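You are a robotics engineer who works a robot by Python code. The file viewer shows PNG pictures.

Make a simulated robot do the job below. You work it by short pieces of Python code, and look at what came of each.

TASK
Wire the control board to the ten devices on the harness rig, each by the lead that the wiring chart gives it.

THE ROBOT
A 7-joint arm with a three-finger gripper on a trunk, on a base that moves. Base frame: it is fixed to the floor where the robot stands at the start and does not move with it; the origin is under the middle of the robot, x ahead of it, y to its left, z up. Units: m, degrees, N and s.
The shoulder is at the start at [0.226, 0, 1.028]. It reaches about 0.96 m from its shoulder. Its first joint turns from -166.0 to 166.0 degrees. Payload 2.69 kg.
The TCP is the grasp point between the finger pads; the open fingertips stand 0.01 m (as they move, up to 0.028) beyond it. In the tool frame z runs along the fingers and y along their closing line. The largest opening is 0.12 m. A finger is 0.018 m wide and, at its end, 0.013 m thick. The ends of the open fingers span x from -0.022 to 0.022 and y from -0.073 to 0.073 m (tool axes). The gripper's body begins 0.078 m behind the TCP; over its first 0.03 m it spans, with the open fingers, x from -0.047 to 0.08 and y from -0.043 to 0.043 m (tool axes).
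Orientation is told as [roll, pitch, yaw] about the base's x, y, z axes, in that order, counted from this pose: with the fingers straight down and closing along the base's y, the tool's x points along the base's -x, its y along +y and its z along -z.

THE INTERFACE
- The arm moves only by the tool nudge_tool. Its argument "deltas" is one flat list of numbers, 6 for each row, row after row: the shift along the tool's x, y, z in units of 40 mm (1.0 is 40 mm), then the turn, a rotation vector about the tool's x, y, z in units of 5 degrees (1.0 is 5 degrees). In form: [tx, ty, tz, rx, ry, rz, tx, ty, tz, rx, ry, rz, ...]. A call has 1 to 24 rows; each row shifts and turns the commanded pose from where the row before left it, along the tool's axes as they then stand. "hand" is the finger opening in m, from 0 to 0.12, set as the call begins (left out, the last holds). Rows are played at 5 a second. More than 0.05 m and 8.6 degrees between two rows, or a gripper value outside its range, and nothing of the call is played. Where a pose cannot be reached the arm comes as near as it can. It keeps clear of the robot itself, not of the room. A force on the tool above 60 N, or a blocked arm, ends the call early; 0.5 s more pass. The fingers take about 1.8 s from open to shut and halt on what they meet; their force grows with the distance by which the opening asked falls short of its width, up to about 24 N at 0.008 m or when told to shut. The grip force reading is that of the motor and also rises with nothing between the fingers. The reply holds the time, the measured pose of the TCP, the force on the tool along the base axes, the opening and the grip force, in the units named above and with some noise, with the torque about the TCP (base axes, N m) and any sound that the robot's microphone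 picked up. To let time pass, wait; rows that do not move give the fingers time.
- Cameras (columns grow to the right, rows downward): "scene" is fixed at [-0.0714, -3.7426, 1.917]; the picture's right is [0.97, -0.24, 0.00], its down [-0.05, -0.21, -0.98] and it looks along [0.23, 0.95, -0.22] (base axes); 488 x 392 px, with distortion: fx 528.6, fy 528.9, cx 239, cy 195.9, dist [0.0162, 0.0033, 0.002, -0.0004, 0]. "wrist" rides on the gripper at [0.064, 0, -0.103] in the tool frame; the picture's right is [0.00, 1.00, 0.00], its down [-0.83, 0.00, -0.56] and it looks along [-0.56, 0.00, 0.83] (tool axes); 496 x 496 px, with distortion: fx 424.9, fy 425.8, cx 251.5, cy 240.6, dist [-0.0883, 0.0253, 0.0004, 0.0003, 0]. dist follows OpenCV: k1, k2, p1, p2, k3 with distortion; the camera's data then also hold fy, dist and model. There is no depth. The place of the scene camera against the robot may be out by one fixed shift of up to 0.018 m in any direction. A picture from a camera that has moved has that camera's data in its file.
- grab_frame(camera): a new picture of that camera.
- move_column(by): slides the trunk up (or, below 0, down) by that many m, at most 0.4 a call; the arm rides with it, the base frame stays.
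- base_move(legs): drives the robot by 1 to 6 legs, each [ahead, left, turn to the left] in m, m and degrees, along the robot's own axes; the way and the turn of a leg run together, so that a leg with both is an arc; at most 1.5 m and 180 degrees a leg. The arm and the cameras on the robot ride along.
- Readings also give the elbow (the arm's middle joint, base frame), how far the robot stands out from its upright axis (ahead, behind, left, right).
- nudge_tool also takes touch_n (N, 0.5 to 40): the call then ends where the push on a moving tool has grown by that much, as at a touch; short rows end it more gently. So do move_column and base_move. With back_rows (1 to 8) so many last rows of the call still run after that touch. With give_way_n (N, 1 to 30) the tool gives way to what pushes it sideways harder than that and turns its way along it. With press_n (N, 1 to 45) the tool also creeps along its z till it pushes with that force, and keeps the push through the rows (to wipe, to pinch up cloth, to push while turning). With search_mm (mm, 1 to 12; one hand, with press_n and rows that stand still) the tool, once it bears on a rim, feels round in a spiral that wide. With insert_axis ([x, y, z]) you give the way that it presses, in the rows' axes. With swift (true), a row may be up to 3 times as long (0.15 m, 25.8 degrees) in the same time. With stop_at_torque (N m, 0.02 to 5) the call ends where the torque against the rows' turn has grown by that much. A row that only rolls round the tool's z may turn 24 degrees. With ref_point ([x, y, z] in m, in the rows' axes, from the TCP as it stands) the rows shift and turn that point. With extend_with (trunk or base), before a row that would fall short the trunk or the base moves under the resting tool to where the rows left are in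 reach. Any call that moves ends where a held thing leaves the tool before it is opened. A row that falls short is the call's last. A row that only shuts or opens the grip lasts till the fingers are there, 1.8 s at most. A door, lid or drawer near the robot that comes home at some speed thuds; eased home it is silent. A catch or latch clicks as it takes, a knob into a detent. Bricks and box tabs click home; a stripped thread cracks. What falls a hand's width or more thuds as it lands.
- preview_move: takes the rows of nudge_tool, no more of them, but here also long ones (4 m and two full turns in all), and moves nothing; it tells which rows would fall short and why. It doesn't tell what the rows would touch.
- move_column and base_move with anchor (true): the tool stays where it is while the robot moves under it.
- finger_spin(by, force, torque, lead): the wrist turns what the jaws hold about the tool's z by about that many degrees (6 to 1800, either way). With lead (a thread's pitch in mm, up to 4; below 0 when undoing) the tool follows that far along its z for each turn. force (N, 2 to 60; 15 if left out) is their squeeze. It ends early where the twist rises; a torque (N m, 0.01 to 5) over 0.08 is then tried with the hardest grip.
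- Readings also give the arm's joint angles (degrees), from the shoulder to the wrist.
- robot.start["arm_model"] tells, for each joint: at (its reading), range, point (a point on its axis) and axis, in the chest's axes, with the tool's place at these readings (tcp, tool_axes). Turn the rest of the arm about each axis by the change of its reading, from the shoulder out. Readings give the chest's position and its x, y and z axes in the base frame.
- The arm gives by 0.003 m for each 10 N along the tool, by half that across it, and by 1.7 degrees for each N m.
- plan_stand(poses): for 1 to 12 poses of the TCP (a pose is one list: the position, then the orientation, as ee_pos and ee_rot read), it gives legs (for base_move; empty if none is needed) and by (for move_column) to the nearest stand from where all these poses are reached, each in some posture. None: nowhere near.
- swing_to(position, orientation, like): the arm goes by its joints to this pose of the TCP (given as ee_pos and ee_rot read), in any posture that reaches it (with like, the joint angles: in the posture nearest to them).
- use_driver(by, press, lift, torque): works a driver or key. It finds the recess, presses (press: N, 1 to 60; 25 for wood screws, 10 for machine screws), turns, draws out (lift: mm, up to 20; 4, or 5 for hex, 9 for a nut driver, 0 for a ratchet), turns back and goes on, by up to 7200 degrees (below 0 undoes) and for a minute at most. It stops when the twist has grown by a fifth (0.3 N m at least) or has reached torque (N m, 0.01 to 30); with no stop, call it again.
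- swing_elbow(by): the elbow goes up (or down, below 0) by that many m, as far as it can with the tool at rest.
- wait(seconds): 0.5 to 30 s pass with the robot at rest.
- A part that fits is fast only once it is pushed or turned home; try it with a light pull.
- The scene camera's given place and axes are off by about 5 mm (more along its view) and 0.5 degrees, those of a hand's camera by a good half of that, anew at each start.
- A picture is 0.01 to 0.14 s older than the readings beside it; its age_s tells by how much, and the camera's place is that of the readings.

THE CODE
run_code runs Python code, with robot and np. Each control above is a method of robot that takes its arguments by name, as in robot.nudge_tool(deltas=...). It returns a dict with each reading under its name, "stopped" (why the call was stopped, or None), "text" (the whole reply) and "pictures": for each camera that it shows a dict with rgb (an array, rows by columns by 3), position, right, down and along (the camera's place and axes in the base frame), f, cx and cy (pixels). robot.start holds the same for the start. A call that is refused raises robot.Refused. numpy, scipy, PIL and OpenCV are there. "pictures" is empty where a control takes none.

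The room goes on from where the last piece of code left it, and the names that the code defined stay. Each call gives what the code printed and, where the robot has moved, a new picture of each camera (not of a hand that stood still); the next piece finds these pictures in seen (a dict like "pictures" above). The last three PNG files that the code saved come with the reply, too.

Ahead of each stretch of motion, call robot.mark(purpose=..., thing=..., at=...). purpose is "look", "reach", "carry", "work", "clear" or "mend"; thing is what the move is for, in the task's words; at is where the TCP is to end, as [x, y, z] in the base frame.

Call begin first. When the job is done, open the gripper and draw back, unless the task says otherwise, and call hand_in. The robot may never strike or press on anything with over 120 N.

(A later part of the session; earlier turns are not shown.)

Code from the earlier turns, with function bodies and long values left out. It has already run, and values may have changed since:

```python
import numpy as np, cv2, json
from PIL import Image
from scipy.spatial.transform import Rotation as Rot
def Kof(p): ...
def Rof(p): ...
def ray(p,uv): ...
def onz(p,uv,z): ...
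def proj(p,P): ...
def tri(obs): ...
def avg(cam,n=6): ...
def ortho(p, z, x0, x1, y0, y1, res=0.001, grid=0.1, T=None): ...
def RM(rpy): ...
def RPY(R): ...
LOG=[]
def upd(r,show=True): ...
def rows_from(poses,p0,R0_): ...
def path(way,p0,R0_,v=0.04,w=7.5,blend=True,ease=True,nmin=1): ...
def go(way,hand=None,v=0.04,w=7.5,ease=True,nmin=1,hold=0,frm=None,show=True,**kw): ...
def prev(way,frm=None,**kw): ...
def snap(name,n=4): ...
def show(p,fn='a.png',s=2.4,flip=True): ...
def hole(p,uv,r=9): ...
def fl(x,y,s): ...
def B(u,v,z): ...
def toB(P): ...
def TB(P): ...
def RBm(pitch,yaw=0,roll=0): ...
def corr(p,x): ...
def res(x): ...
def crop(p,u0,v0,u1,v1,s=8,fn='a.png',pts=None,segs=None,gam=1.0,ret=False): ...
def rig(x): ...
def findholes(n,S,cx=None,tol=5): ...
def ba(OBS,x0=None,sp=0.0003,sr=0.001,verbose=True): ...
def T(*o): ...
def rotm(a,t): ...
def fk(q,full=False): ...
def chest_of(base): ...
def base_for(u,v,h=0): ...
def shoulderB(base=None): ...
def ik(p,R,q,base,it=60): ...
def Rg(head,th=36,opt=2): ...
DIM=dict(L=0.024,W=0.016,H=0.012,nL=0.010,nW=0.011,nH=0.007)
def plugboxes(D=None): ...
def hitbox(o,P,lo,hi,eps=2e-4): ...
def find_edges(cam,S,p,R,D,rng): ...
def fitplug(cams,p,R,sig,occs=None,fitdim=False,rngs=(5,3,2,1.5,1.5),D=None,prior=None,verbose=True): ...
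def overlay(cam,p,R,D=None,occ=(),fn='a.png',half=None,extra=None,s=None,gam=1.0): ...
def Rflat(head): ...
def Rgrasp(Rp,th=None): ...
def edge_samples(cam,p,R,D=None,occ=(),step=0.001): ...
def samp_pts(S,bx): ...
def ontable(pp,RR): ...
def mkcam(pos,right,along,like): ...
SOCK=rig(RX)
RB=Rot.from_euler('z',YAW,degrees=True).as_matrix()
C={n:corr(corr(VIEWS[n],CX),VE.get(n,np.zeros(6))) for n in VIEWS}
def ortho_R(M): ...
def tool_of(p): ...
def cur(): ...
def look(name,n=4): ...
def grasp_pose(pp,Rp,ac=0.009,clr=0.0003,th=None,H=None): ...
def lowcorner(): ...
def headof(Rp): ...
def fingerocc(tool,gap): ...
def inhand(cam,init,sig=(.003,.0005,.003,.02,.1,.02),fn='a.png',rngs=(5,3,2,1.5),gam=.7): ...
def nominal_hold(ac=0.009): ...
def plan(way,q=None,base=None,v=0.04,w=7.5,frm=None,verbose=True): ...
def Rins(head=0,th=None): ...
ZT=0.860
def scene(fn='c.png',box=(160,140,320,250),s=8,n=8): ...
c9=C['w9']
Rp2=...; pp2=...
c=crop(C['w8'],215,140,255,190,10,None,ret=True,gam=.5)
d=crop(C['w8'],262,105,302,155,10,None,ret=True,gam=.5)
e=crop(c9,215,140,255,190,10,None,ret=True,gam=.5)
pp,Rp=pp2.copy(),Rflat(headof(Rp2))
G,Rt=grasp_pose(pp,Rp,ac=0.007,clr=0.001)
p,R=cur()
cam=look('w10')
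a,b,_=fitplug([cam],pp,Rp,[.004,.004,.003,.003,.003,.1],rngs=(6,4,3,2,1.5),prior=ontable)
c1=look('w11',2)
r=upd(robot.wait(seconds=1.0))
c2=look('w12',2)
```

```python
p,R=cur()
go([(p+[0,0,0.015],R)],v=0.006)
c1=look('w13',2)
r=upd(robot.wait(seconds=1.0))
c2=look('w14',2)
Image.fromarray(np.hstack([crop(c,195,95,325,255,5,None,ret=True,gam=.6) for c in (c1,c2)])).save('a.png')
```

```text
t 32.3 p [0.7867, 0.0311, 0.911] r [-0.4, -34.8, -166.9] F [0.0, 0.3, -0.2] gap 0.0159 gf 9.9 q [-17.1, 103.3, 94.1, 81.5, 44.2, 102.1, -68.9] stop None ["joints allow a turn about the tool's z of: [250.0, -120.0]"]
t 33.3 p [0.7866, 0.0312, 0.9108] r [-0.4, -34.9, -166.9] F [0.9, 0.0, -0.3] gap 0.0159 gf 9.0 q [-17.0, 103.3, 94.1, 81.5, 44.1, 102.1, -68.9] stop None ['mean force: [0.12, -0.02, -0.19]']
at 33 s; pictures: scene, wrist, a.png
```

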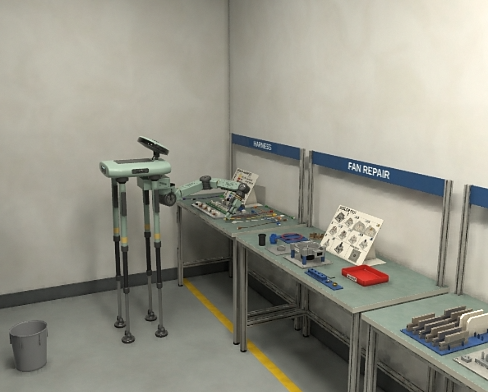

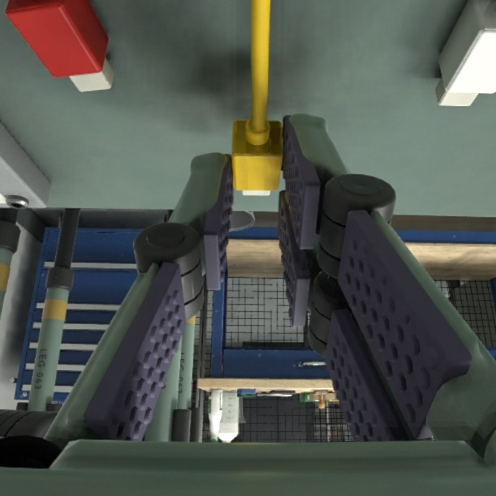

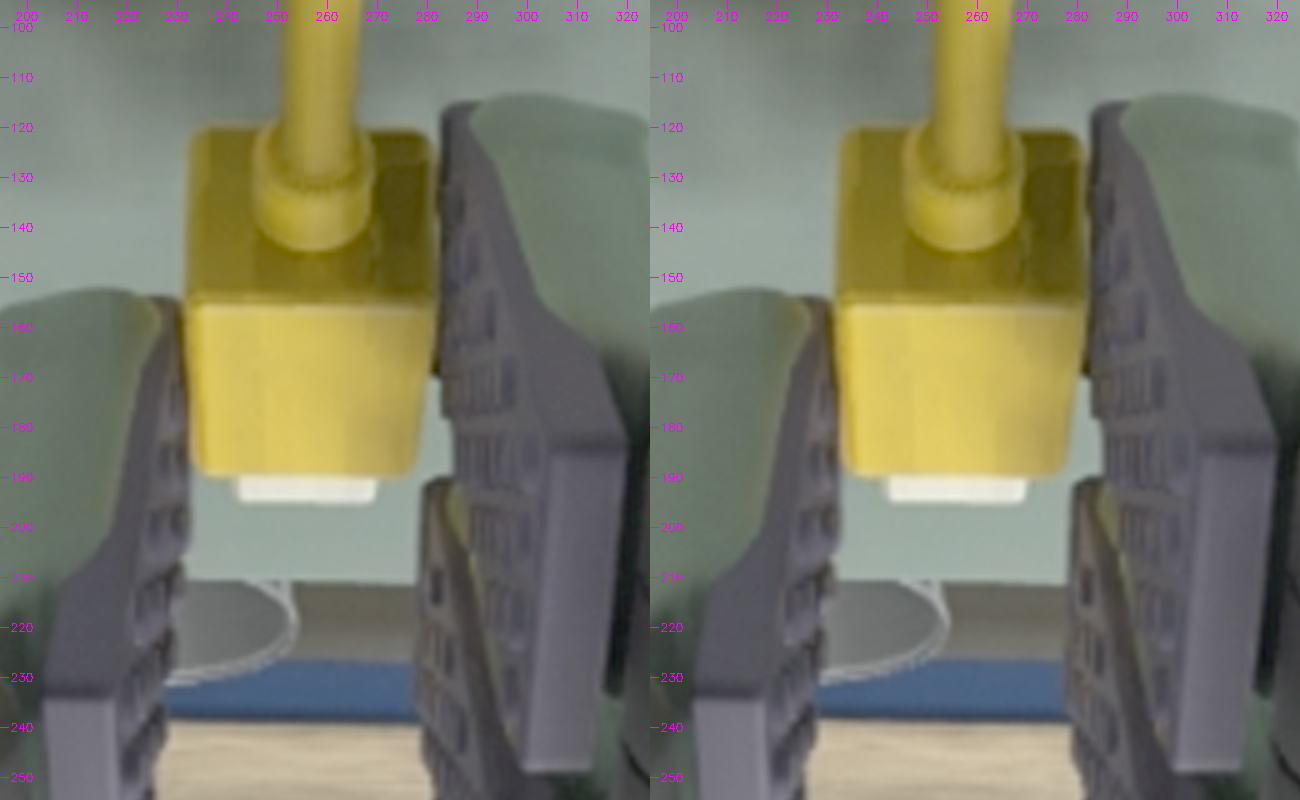

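```python
HOLD=inhand(C['w12'],nominal_hold(0.007),sig=(.001,.0005,.001,.02,.03,.02),fn=None)
h=inhand(C['w14'],HOLD,sig=(.001,.0005,.001,.02,.1,.02),fn=None)
p,R=cur()
robot.mark(purpose='carry',thing='yellow lead',at=list(B(0.12,-0.53,1.18)))
way=[(p+[0,0,0.03],R),(B(-0.045,-0.545,1.02),RBm(-12,180))]
go(way,v=0.02,w=4)
cam=look('w15',2);h=inhand(cam,HOLD,sig=(.001,.0005,.001,.02,.1,.02),fn='b.png');scene()
```

```text
fit n 106 rms 0.29 d [-3.32 -0.03  1.21] [ 0.3  1.9 -0.2] sd [0.41 0.05 0.25] [0.5 0.3 0.3] {}
in hand [-2.03 -0.06 36.08] turn from nominal (tool axes) [-0.1  1.9  0.3]
fit n 106 rms 0.27 d [-0.22  0.03  0.19] [0.4 0.3 0. ] sd [0.41 0.05 0.22] [0.5 0.3 0.3] {}
in hand [-1.94 -0.04 35.84] turn from nominal (tool axes) [-0.5  2.2  0.5]
t 35.6 p [0.8276, 0.0351, 1.0209] r [-0.2, -12.3, -168.3] F [-1.0, 0.2, -0.1] gap 0.0159 gf 9.0 q [-17.9, 116.1, 85.9, 81.0, 53.1, 102.2, -68.8] stop None ["joints allow a turn about the tool's z of: [240.0, -100.0]"]
fit n 106 rms 0.26 d [ 0.38  0.05 -0.12] [0.5 0.2 0. ] sd [0.4  0.05 0.22] [0.5 0.3 0.3] {}
in hand [-2.25 -0.01 36.43] turn from nominal (tool axes) [-0.6  2.1  0.6]
at 36 s; pictures: scene, wrist, b.png, c.png
```

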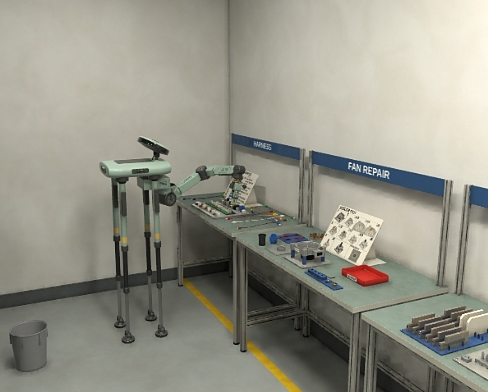

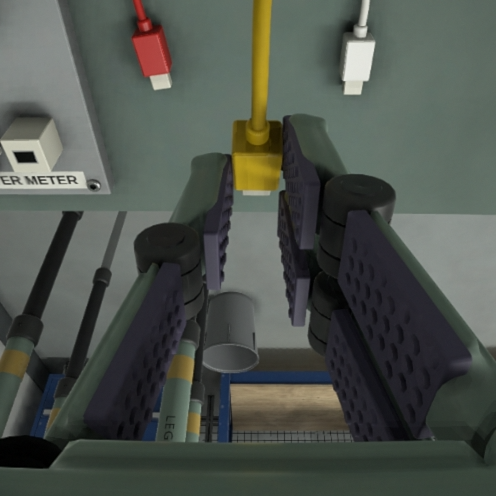

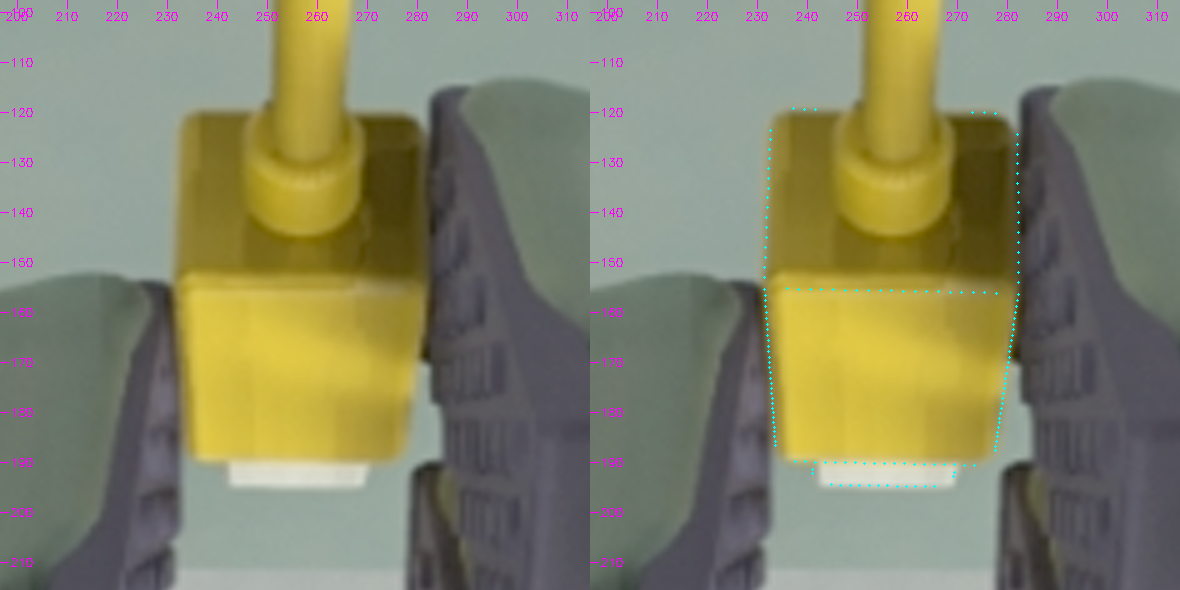

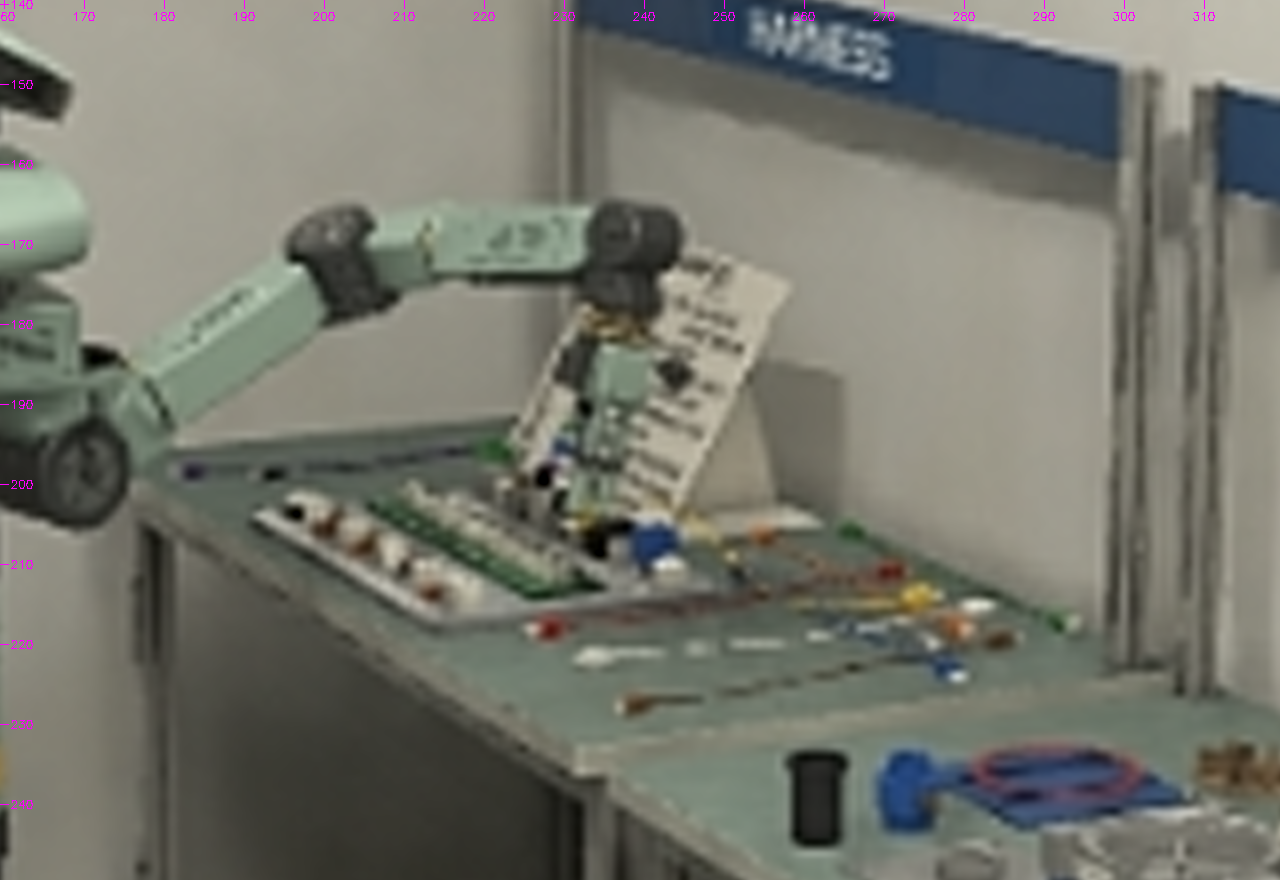

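```python
way=[(B(0.14,-0.535,1.10),Rins()),(B(0.13,-0.53,1.25),Rins())]
plan(way);print(prev(way))
robot.mark(purpose='carry',thing='yellow lead',at=list(way[-1][0]))
go(way,v=0.025,w=5)
cam=look('w16',2);h=inhand(cam,HOLD,sig=(.001,.0005,.001,.02,.1,.02),fn='b.png');S1=scene(box=(170,130,330,240));show(cam,s=2)
```

```text
plan: err 0.000 margin 10 elbow z 1.14 [-14. 112.  58.  79. 126. 100. -56.]
every row is in reach
t 40.2 p [0.9933, 0.0849, 1.2465] r [0.4, 54.9, -168.2] F [0.8, -0.6, -1.1] gap 0.0159 gf 9.2 q [-17.0, 115.6, 63.2, 80.2, 119.1, 95.7, -59.5] stop None ["joints allow a turn about the tool's z of: [230.0, -130.0]"]
fit n 106 rms 0.29 d [ 0.43  0.14 -0.2 ] [0.6 0.7 0.9] sd [0.41 0.05 0.22] [0.5 0.4 0.2] {}
in hand [-2.17  0.26 36.61] turn from nominal (tool axes) [-1.2  2.6 -0.1]
at 44 s; pictures: scene, wrist, b.png, c.png, a.png
```

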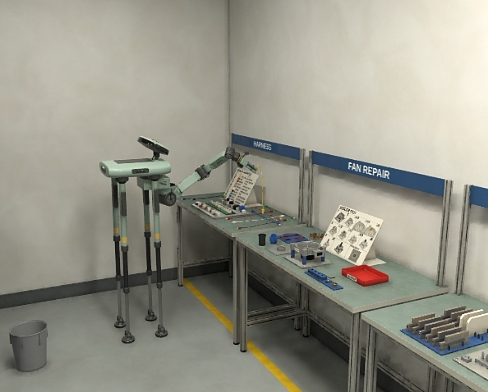

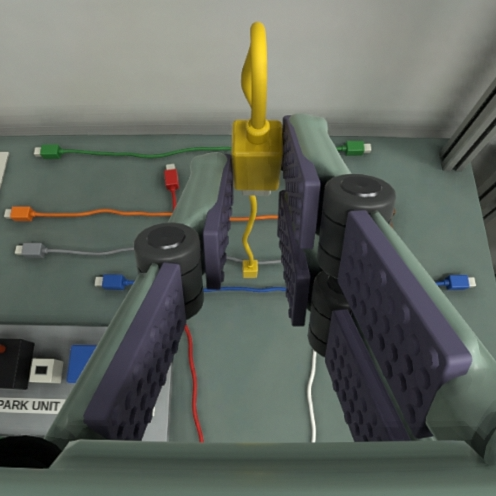

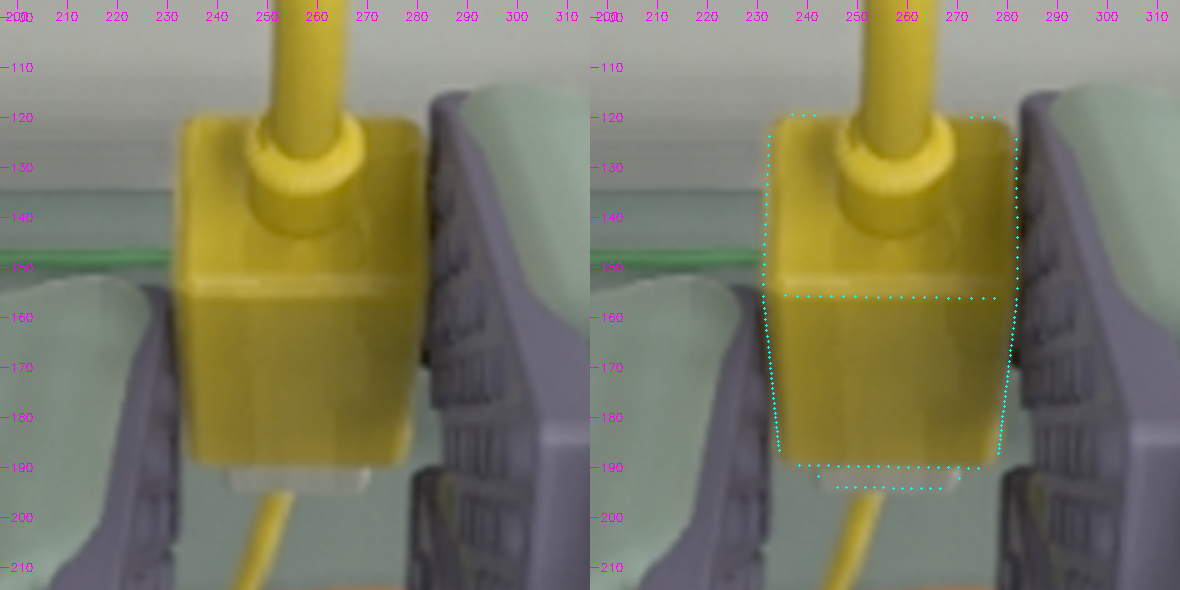

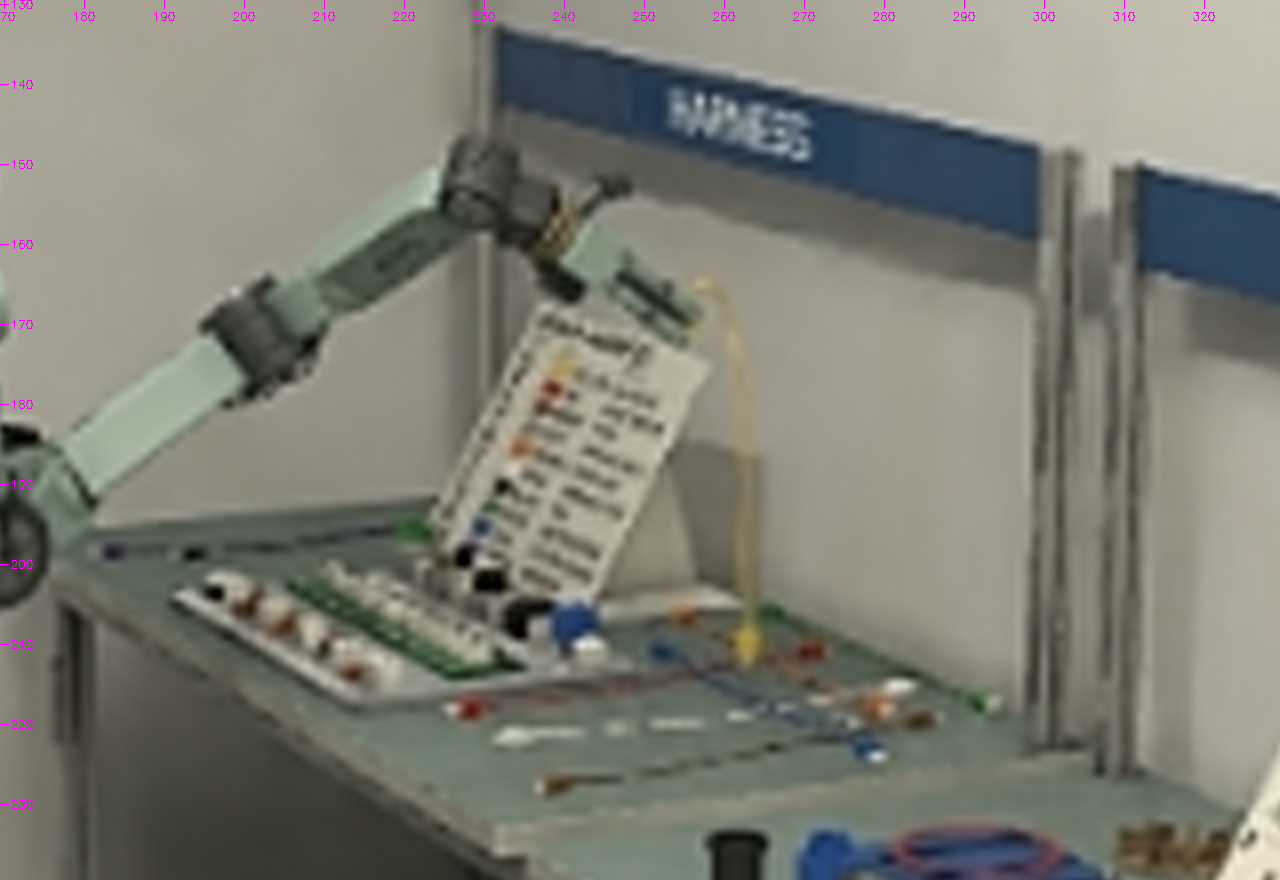

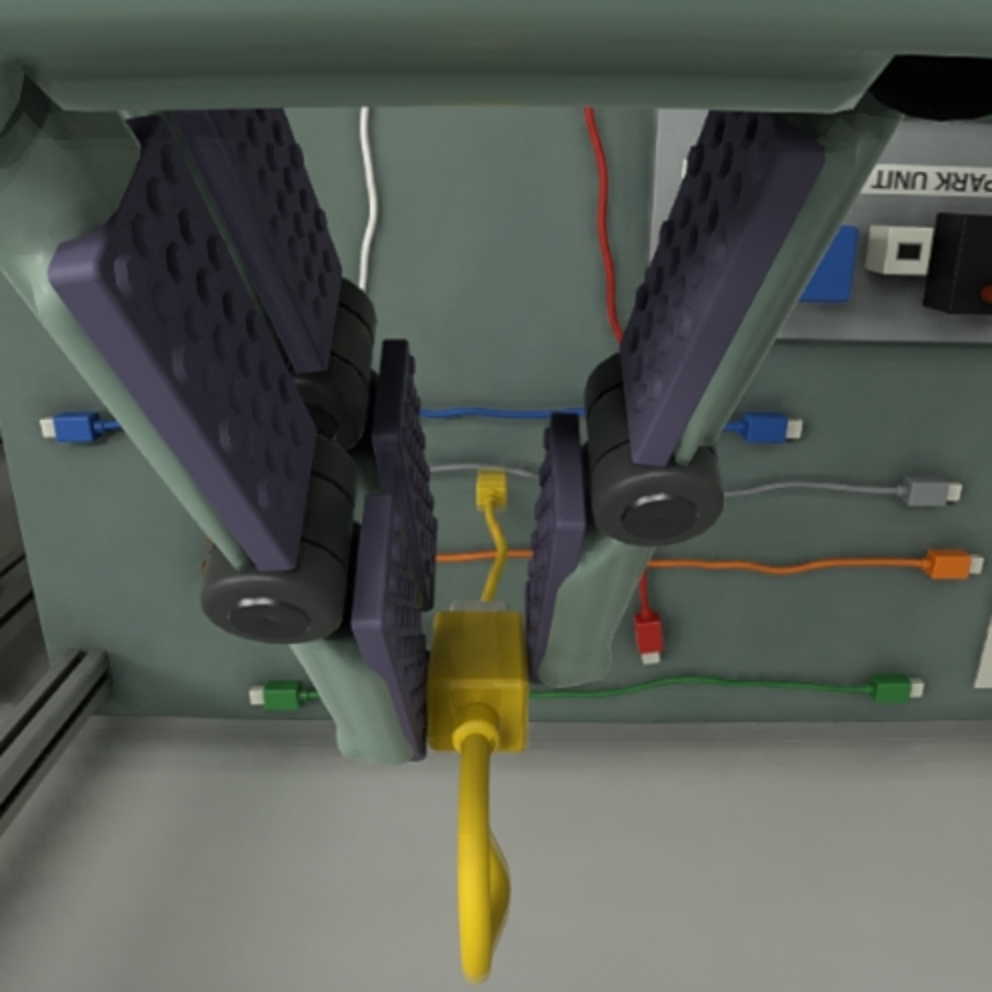

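```python
X,e=tri([(C['w16'],(250,268)),(S1,(263,209.3))]);p,R=cur();print(toB(X),e,toB(p),toB(X)-toB(p))
print('scene check',proj(S1,[SOCK['WATER'],SOCK['PRESS'],SOCK['DIV'],p]))
# plug pose in hand from the pose it had on the bench at the closing
c=C['w12'];occ=fingerocc(c['tool'],c['gap'])
for nm in ['w10']:
    a,b,DD=fitplug([C['w10'],C['w9']],B(-0.108,-0.544,ZT+.0066),Rflat(181.6),[.004,.004,.003,.003,.003,.1],rngs=(4,3,2,1.5),fitdim=True);print(toB(a))
    p,R=c['tool'];print(R.T@(a-p))
def hang(u,v,z,head):  # TCP so that the hanging plug is at u,v
    return B(u-0.075*np.cos(np.radians(head)),v-0.075*np.sin(np.radians(head)),z),Rins(head)
way=[(B(0.06,-0.48,1.31),Rins()),(B(0.02,-0.1,1.31),Rins(25)),hang(0.135,0.215,1.29,58),hang(0.135,0.215,1.24,58)]
plan(way,verbose=2);print(prev(way))
```

```text
[ 0.2152 -0.528   0.9186] [array([-1.3,  3.2]), array([ 0.4, -0.1])] [ 0.1292 -0.5298  1.247 ] [ 0.086   0.0018 -0.3284]
scene check [[219.4359 212.659 ]
 [200.9435 202.2307]
 [244.4161 209.7548]
 [253.9819 168.5028]]
fit n 223 rms 0.28 d [ 2.64  0.01 -2.08] [-0.   0.  -0.2] sd [0.24 0.03 0.17] [0.2 0.2 0.2] {'L': np.float64(23.28), 'W': np.float64(15.91), 'H': np.float64(14.42), 'nL': np.float64(9.87), 'nW': np.float64(10.75), 'nH': np.float64(7.77)}
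[-0.1106 -0.544   0.8645]
[-0.0044  0.0025  0.0412]
[ 0.12 -0.52  1.26] [-16. 114.  59.  81. 122.  99. -58.] 0.000 [-0.17 -0.23  1.19]
[ 0.09 -0.5   1.28] [-18. 114.  55.  83. 121. 103. -57.] 0.000 [-0.17 -0.22  1.2 ]
[ 0.07 -0.48  1.3 ] [-20. 116.  50.  85. 120. 107. -56.] 0.000 [-0.18 -0.21  1.2 ]
[ 0.06 -0.45  1.31] [-24. 116.  48.  88. 118. 109. -56.] 0.000 [-0.19 -0.19  1.21]
[ 0.05 -0.42  1.31] [-29. 116.  46.  90. 117. 110. -56.] 0.000 [-0.19 -0.17  1.21]
[ 0.05 -0.38  1.31] [-34. 115.  45.  92. 115. 110. -56.] 0.000 [-0.21 -0.14  1.2 ]
[ 0.05 -0.34  1.31] [-40. 115.  44.  94. 114. 110. -56.] 0.000 [-0.22 -0.11  1.2 ]
[ 0.04 -0.3   1.31] [-45. 115.  43.  95. 112. 109. -56.] 0.000 [-0.24 -0.09  1.2 ]
[ 0.04 -0.26  1.31] [-50. 115.  42.  96. 111. 108. -55.] 0.000 [-0.26 -0.07  1.2 ]
[ 0.03 -0.23  1.31] [-55. 114.  42.  96. 110. 107. -54.] 0.000 [-0.28 -0.05  1.2 ]
[ 0.03 -0.19  1.31] [-60. 114.  41.  96. 109. 106. -52.] 0.000 [-0.3  -0.03  1.2 ]
[ 0.03 -0.15  1.31] [-64. 113.  41.  96. 109. 105. -50.] 0.000 [-0.32 -0.02  1.19]
[ 0.02 -0.11  1.31] [-67. 113.  41.  94. 109. 104. -49.] 0.000 [-0.33 -0.01  1.19]
[ 0.03 -0.07  1.31] [-69. 113.  43.  92. 111. 103. -48.] 0.000 [-0.34 -0.    1.19]
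[ 0.04 -0.04  1.3 ] [-69. 112.  45.  88. 115. 102. -47.] 0.000 [-0.34 -0.    1.19]
[0.05 0.   1.3 ] [-68. 112.  48.  83. 119. 101. -46.] 0.000 [-0.34 -0.    1.19]
[0.06 0.04 1.3 ] [-67. 112.  50.  77. 123. 100. -45.] 0.000 [-0.33 -0.01  1.19]
[0.07 0.07 1.3 ] [-64. 112.  51.  71. 127.  99. -44.] 0.000 [-0.31 -0.01  1.18]
[0.08 0.11 1.29] [-61. 112.  53.  63. 132.  97. -42.] 0.000 [-0.3  -0.02  1.18]
[0.09 0.14 1.29] [-58. 112.  54.  55. 137.  95. -41.] 0.000 [-0.28 -0.03  1.18]
[0.1  0.15 1.26] [-59. 108.  53.  59. 140.  95. -44.] 0.000 [-0.28 -0.02  1.16]
[0.1  0.15 1.24] [-61. 106.  54.  62. 140.  96. -45.] 0.000 [-0.29 -0.01  1.15]
plan: err 0.000 margin 5 elbow z 1.15 [-61. 106.  54.  62. 140.  96. -45.]
every row is in reach
at 44 s; pictures: scene, wrist
```

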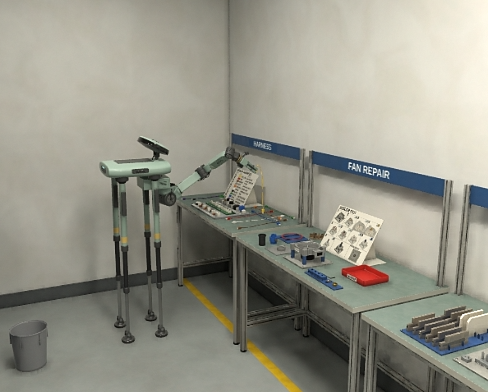

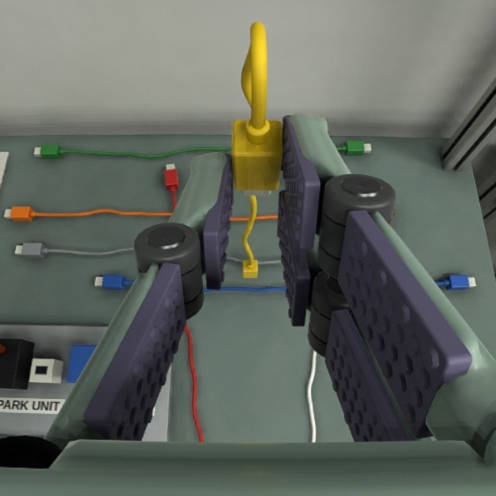

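```python
for nm,zt,u,v in [('w10',0.8605,-0.1073,-0.544),('w7',0.8601,-0.106,-0.548)]:
    def pr(pp,RR): return []
    for H in (0.013,0.014):
        D=dict(DIM,H=H)
        a,b,DD=fitplug([C[nm]],B(u,v,zt+H/2),Rflat(181.8),[.004,.004,.00005,.001,.001,.1],rngs=(4,3,2,1.5),fitdim=['L','W','nL','nW'],D=D);print(nm,H,toB(a))
way=[(B(0.06,-0.48,1.31),Rins()),(B(0.01,-0.1,1.31),Rins(25)),(B(0.09,0.142,1.29),Rins(58)),(B(0.09,0.142,1.225),Rins(58))]
robot.mark(purpose='carry',thing='yellow lead',at=list(way[-1][0]))
go(way,v=0.04,w=6)
cam=look('w17',2);h=inhand(cam,HOLD,sig=(.001,.0005,.001,.02,.1,.02),fn=None);S1=scene(box=(150,130,310,240));show(cam,s=2,flip=False)
```

```text
fit n 106 rms 0.27 d [-0.07  0.    0.  ] [-0.   0.   0.1] sd [0.18 0.04 0.05] [0.1 0.1 0.2] {'L': np.float64(23.93), 'W': np.float64(15.47), 'nL': np.float64(9.36), 'nW': np.float64(10.15)}
w10 0.013 [-0.1072 -0.544   0.867 ]
fit n 110 rms 0.26 d [ 1.9  -0.04  0.  ] [-0.   0.  -0.1] sd [0.2  0.05 0.05] [0.1 0.1 0.3] {'L': np.float64(26.0), 'W': np.float64(15.32), 'nL': np.float64(10.0), 'nW': np.float64(10.5)}
w10 0.014 [-0.1092 -0.544   0.8675]
fit n 104 rms 0.31 d [ 0.31 -0.2   0.  ] [0.  0.  1.2] sd [0.21 0.04 0.05] [0.1 0.1 0.3] {'L': np.float64(24.19), 'W': np.float64(14.98), 'nL': np.float64(9.05), 'nW': np.float64(10.5)}
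w7 0.013 [-0.1063 -0.5481  0.8666]
fit n 98 rms 0.39 d [ 0.47 -0.39 -0.  ] [0.  0.  0.7] sd [0.23 0.05 0.05] [0.1 0.1 0.3] {'L': np.float64(24.46), 'W': np.float64(15.1), 'nL': np.float64(10.0), 'nW': np.float64(10.5)}
w7 0.014 [-0.1065 -0.5478  0.8671]
t 48.6 p [0.8229, 0.7375, 1.2261] r [-0.1, 54.9, -110.6] F [-0.1, -0.7, -0.9] gap 0.0159 gf 9.7 q [-64.6, 107.0, 58.8, 67.3, 134.3, 94.5, -49.9] stop None ["joints allow a turn about the tool's z of: [190.0, -130.0]"]
fit n 106 rms 0.30 d [-0.12 -0.01  0.05] [0.1 0.6 0.4] sd [0.39 0.05 0.22] [0.5 0.4 0.3] {}
in hand [-1.9   0.02 36.06] turn from nominal (tool axes) [-0.5  2.5 -0. ]
at 52 s; pictures: scene, wrist, c.png, a.png
```

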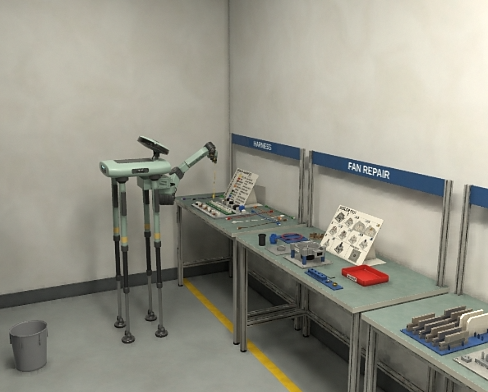

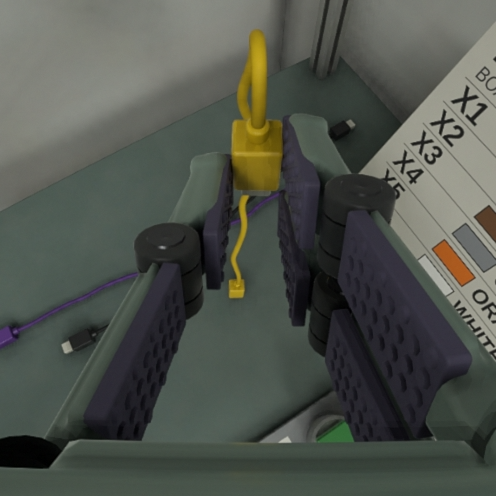

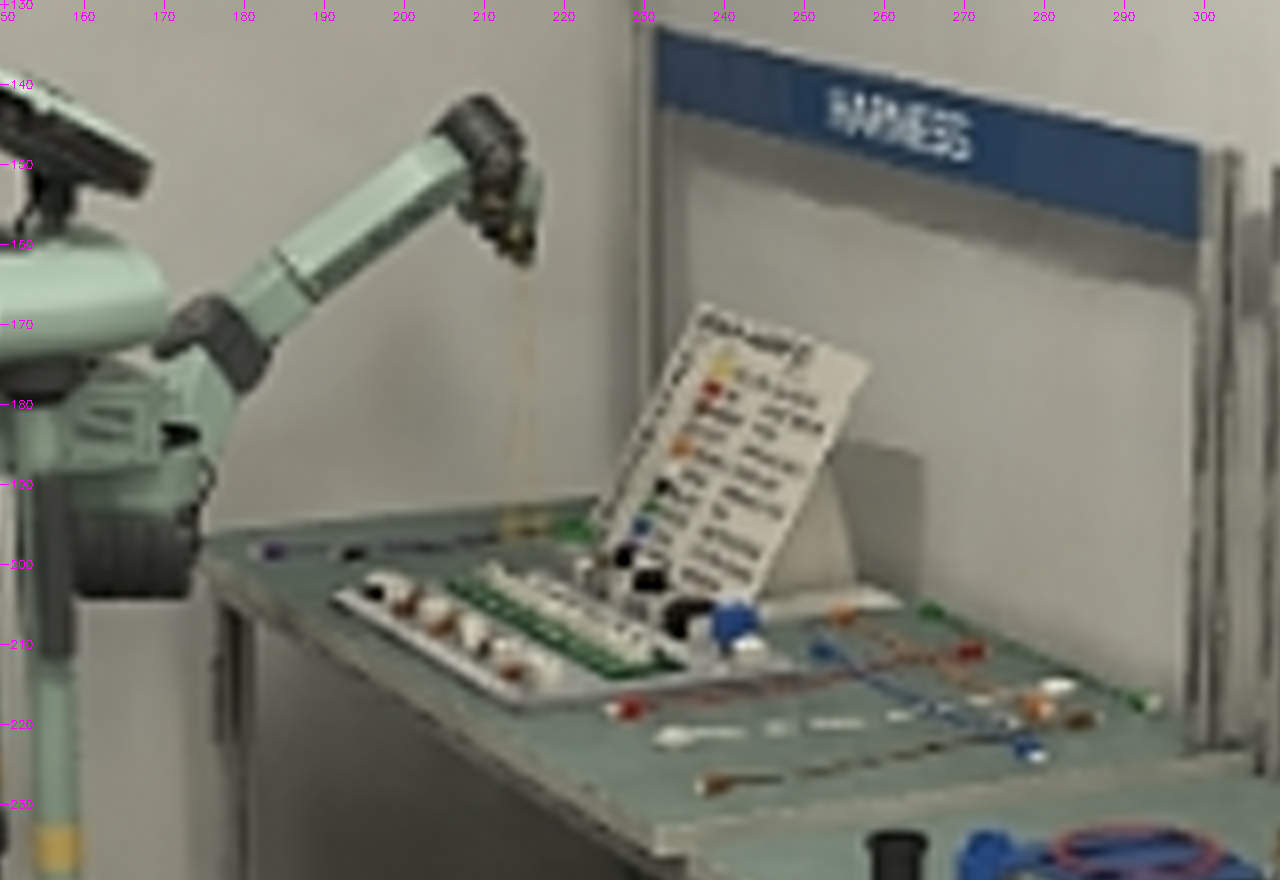

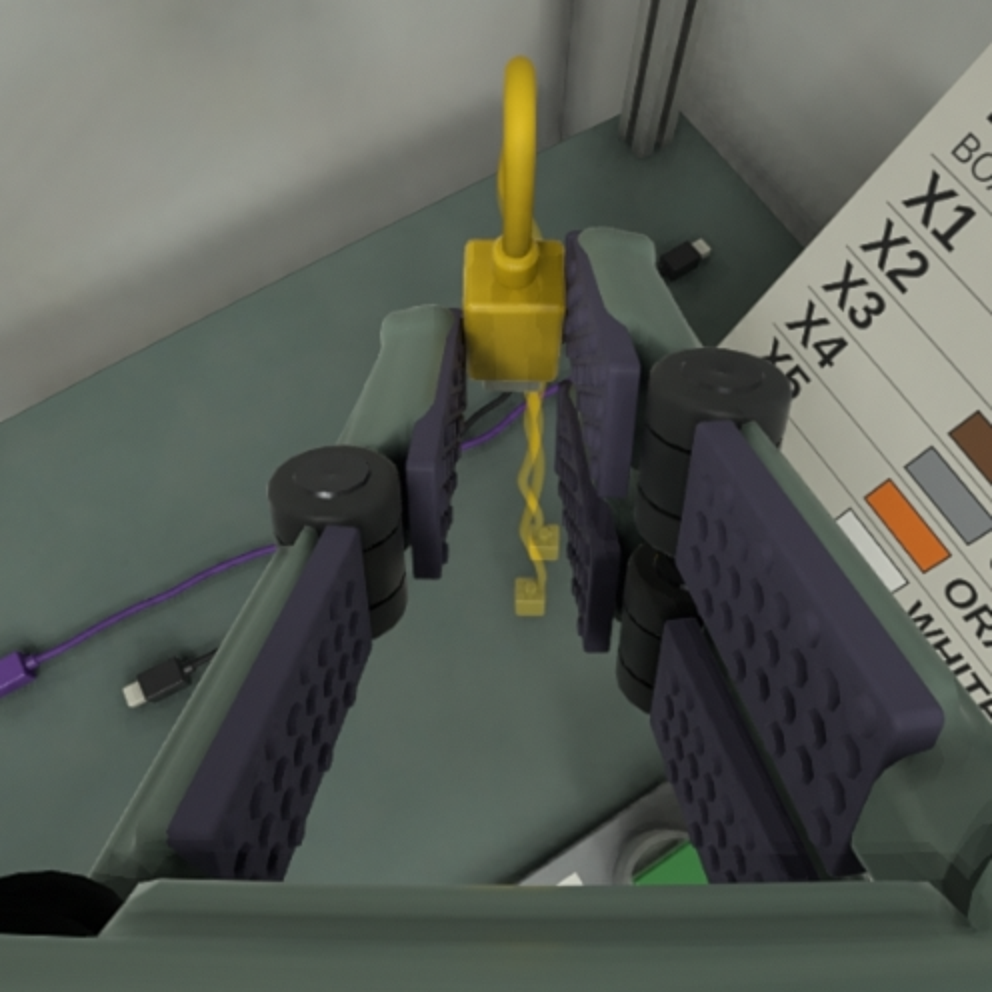

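```python
DIM.update(H=0.0131,W=0.0154,nL=0.0098,nW=0.0104)
def inhand(cam,init,sig=(.0004,.0005,.001,.02,.06,.02),fn='a.png',rngs=(5,3,2,1.5),gam=.7,verbose=True):
    p,R=cam['tool'];occ=fingerocc(cam['tool'],cam['gap'])
    pp,Rp,DD=fitplug([cam],p+R@init[0],R@init[1],list(sig),occs=[occ],rngs=rngs,fitdim=['W'],verbose=verbose)
    h=(R.T@(pp-p),R.T@Rp)
    if fn: overlay(cam,pp,Rp,DD,occ=occ,fn=fn,gam=gam)
    e=Rot.from_matrix(h[1]@Rgrasp(np.eye(3))).as_rotvec()
    if verbose: print('in hand',(h[0]*1e3).round(2),'tip',((h[0]+h[1][:,0]*DIM['nL'])*1e3).round(2),'turn from nominal (tool axes)',np.degrees(e).round(1))
    return h
p,R=C['w10']['tool'];h0=(R.T@(B(-0.1072,-0.544,0.867)-p),R.T@Rflat(181.9));h0[0][1]=0;h0=(h0[0],Rot.from_rotvec([0,Rot.from_matrix(h0[1]@Rgrasp(np.eye(3))).as_rotvec()[1],0]).as_matrix()@Rgrasp(np.eye(3)).T);print(h0[0])
for n in ['w12','w14','w15','w16','w17']: h=inhand(C[n],h0,fn=None)
HOLD=inhand(C['w15'],h0,fn='b.png')
def plug_in_R(head=0): return Rflat(head)@np.array([[0,0,-1],[0,1,0],[1,0,0.]])@np.eye(3)
def Rsock(head=0):
    # plug axes: x down, z (its top face) toward the hand, i.e. against the heading
    z=-Rflat(head)[:,0];x=np.array([0,0,-1.]);return np.stack([x,np.cross(z,x),z],1)
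def ins_pose(sock,h,tip_above,head=0,off=(0,0)):
    Rp=Rsock(head);Rt=Rp@h[1].T
    pp=SOCK[sock]+RB@np.array([off[0],off[1],tip_above+DIM['nL']])
    return pp-Rt@h[0],Rt
T,Rt=ins_pose('X1',HOLD,0.015);print(toB(T),RPY(Rt))
way=[(B(0.082,0.13,1.20),Rins(58)),(B(0.04,0.062,1.16),Rins(55)),(B(-0.005,0.0,1.05),Rins(30)),(T+[0,0,0.02],Rt),(T,Rt)]
plan(way)
robot.mark(purpose='carry',thing='yellow lead to X1',at=list(T))
go(way,v=0.025,w=5,hold=1)
cam=look('w18',3);h=inhand(cam,HOLD,fn='b.png');S1=scene(box=(150,140,290,240),s=9);show(cam,s=2.4,flip=False)
```

```text
[-0.0021  0.      0.0369]
fit n 108 rms 0.25 d [ 0.06 -0.01  0.54] [ 0.4  0.8 -0.2] sd [0.36 0.05 0.23] [0.5 0.3 0.3] {'W': np.float64(15.58)}
in hand [-2.36 -0.05 36.61] tip [-10.33  -0.08  42.32] turn from nominal (tool axes) [-0.2  0.6  0.4]
fit n 106 rms 0.23 d [ 0.2  -0.    0.79] [ 0.5  2.1 -0.2] sd [0.37 0.05 0.23] [0.5 0.3 0.3] {'W': np.float64(15.47)}
in hand [-2.46 -0.05 36.71] tip [-10.29  -0.09  42.59] turn from nominal (tool axes) [-0.3  1.9  0.5]
fit n 108 rms 0.29 d [0.12 0.05 0.49] [ 0.9  0.7 -0.1] sd [0.38 0.05 0.24] [0.5 0.3 0.3] {'W': np.float64(15.41)}
in hand [-2.4   0.03 36.66] tip [-10.38   0.02  42.34] turn from nominal (tool axes) [-0.6  0.5  0.6]
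fit n 108 rms 0.31 d [0.11 0.13 0.33] [ 1.1 -0.2  0.7] sd [0.39 0.05 0.24] [0.5 0.5 0.2] {'W': np.float64(15.43)}
in hand [-2.4   0.27 36.63] tip [-10.48   0.38  42.19] turn from nominal (tool axes) [-1.3 -0.4  0.1]
fit n 108 rms 0.28 d [ 0.15 -0.03  0.24] [ 0.4 -0.5  0.2] sd [0.39 0.05 0.23] [0.5 0.3 0.3] {'W': np.float64(15.53)}
in hand [-2.42  0.01 36.68] tip [-10.51   0.04  42.21] turn from nominal (tool axes) [-0.4 -0.7  0.1]
fit n 108 rms 0.29 d [0.12 0.05 0.49] [ 0.9  0.7 -0.1] sd [0.38 0.05 0.24] [0.5 0.3 0.3] {'W': np.float64(15.41)}
in hand [-2.4   0.03 36.66] tip [-10.38   0.02  42.34] turn from nominal (tool axes) [-0.6  0.5  0.6]
[-0.0285 -0.0004  0.9467] [   0.1687   54.5482 -167.483 ]
plan: err 0.000 margin 15 elbow z 1.07 [-112.   99.   85.  125.  101.   37.  -26.]
t 58.0 p [0.7335, 0.5713, 0.9451] r [0.5, 54.9, -167.2] F [0.3, -0.5, -0.8] gap 0.0159 gf 9.1 q [-106.3, 70.5, 69.9, 125.4, 110.0, 64.1, -16.1] stop None ["joints allow a turn about the tool's z of: [200.0, -170.0]"]
fit n 107 rms 0.29 d [0.07 0.15 0.44] [0.2 0.5 1.3] sd [0.39 0.06 0.25] [0.6 0.4 0.3] {'W': np.float64(15.37)}
in hand [-2.66  0.45 36.41] tip [-10.59   0.66  42.15] turn from nominal (tool axes) [-1.6  0.9 -0.4]
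at 58 s; pictures: scene, wrist, b.png, c.png, a.png
```

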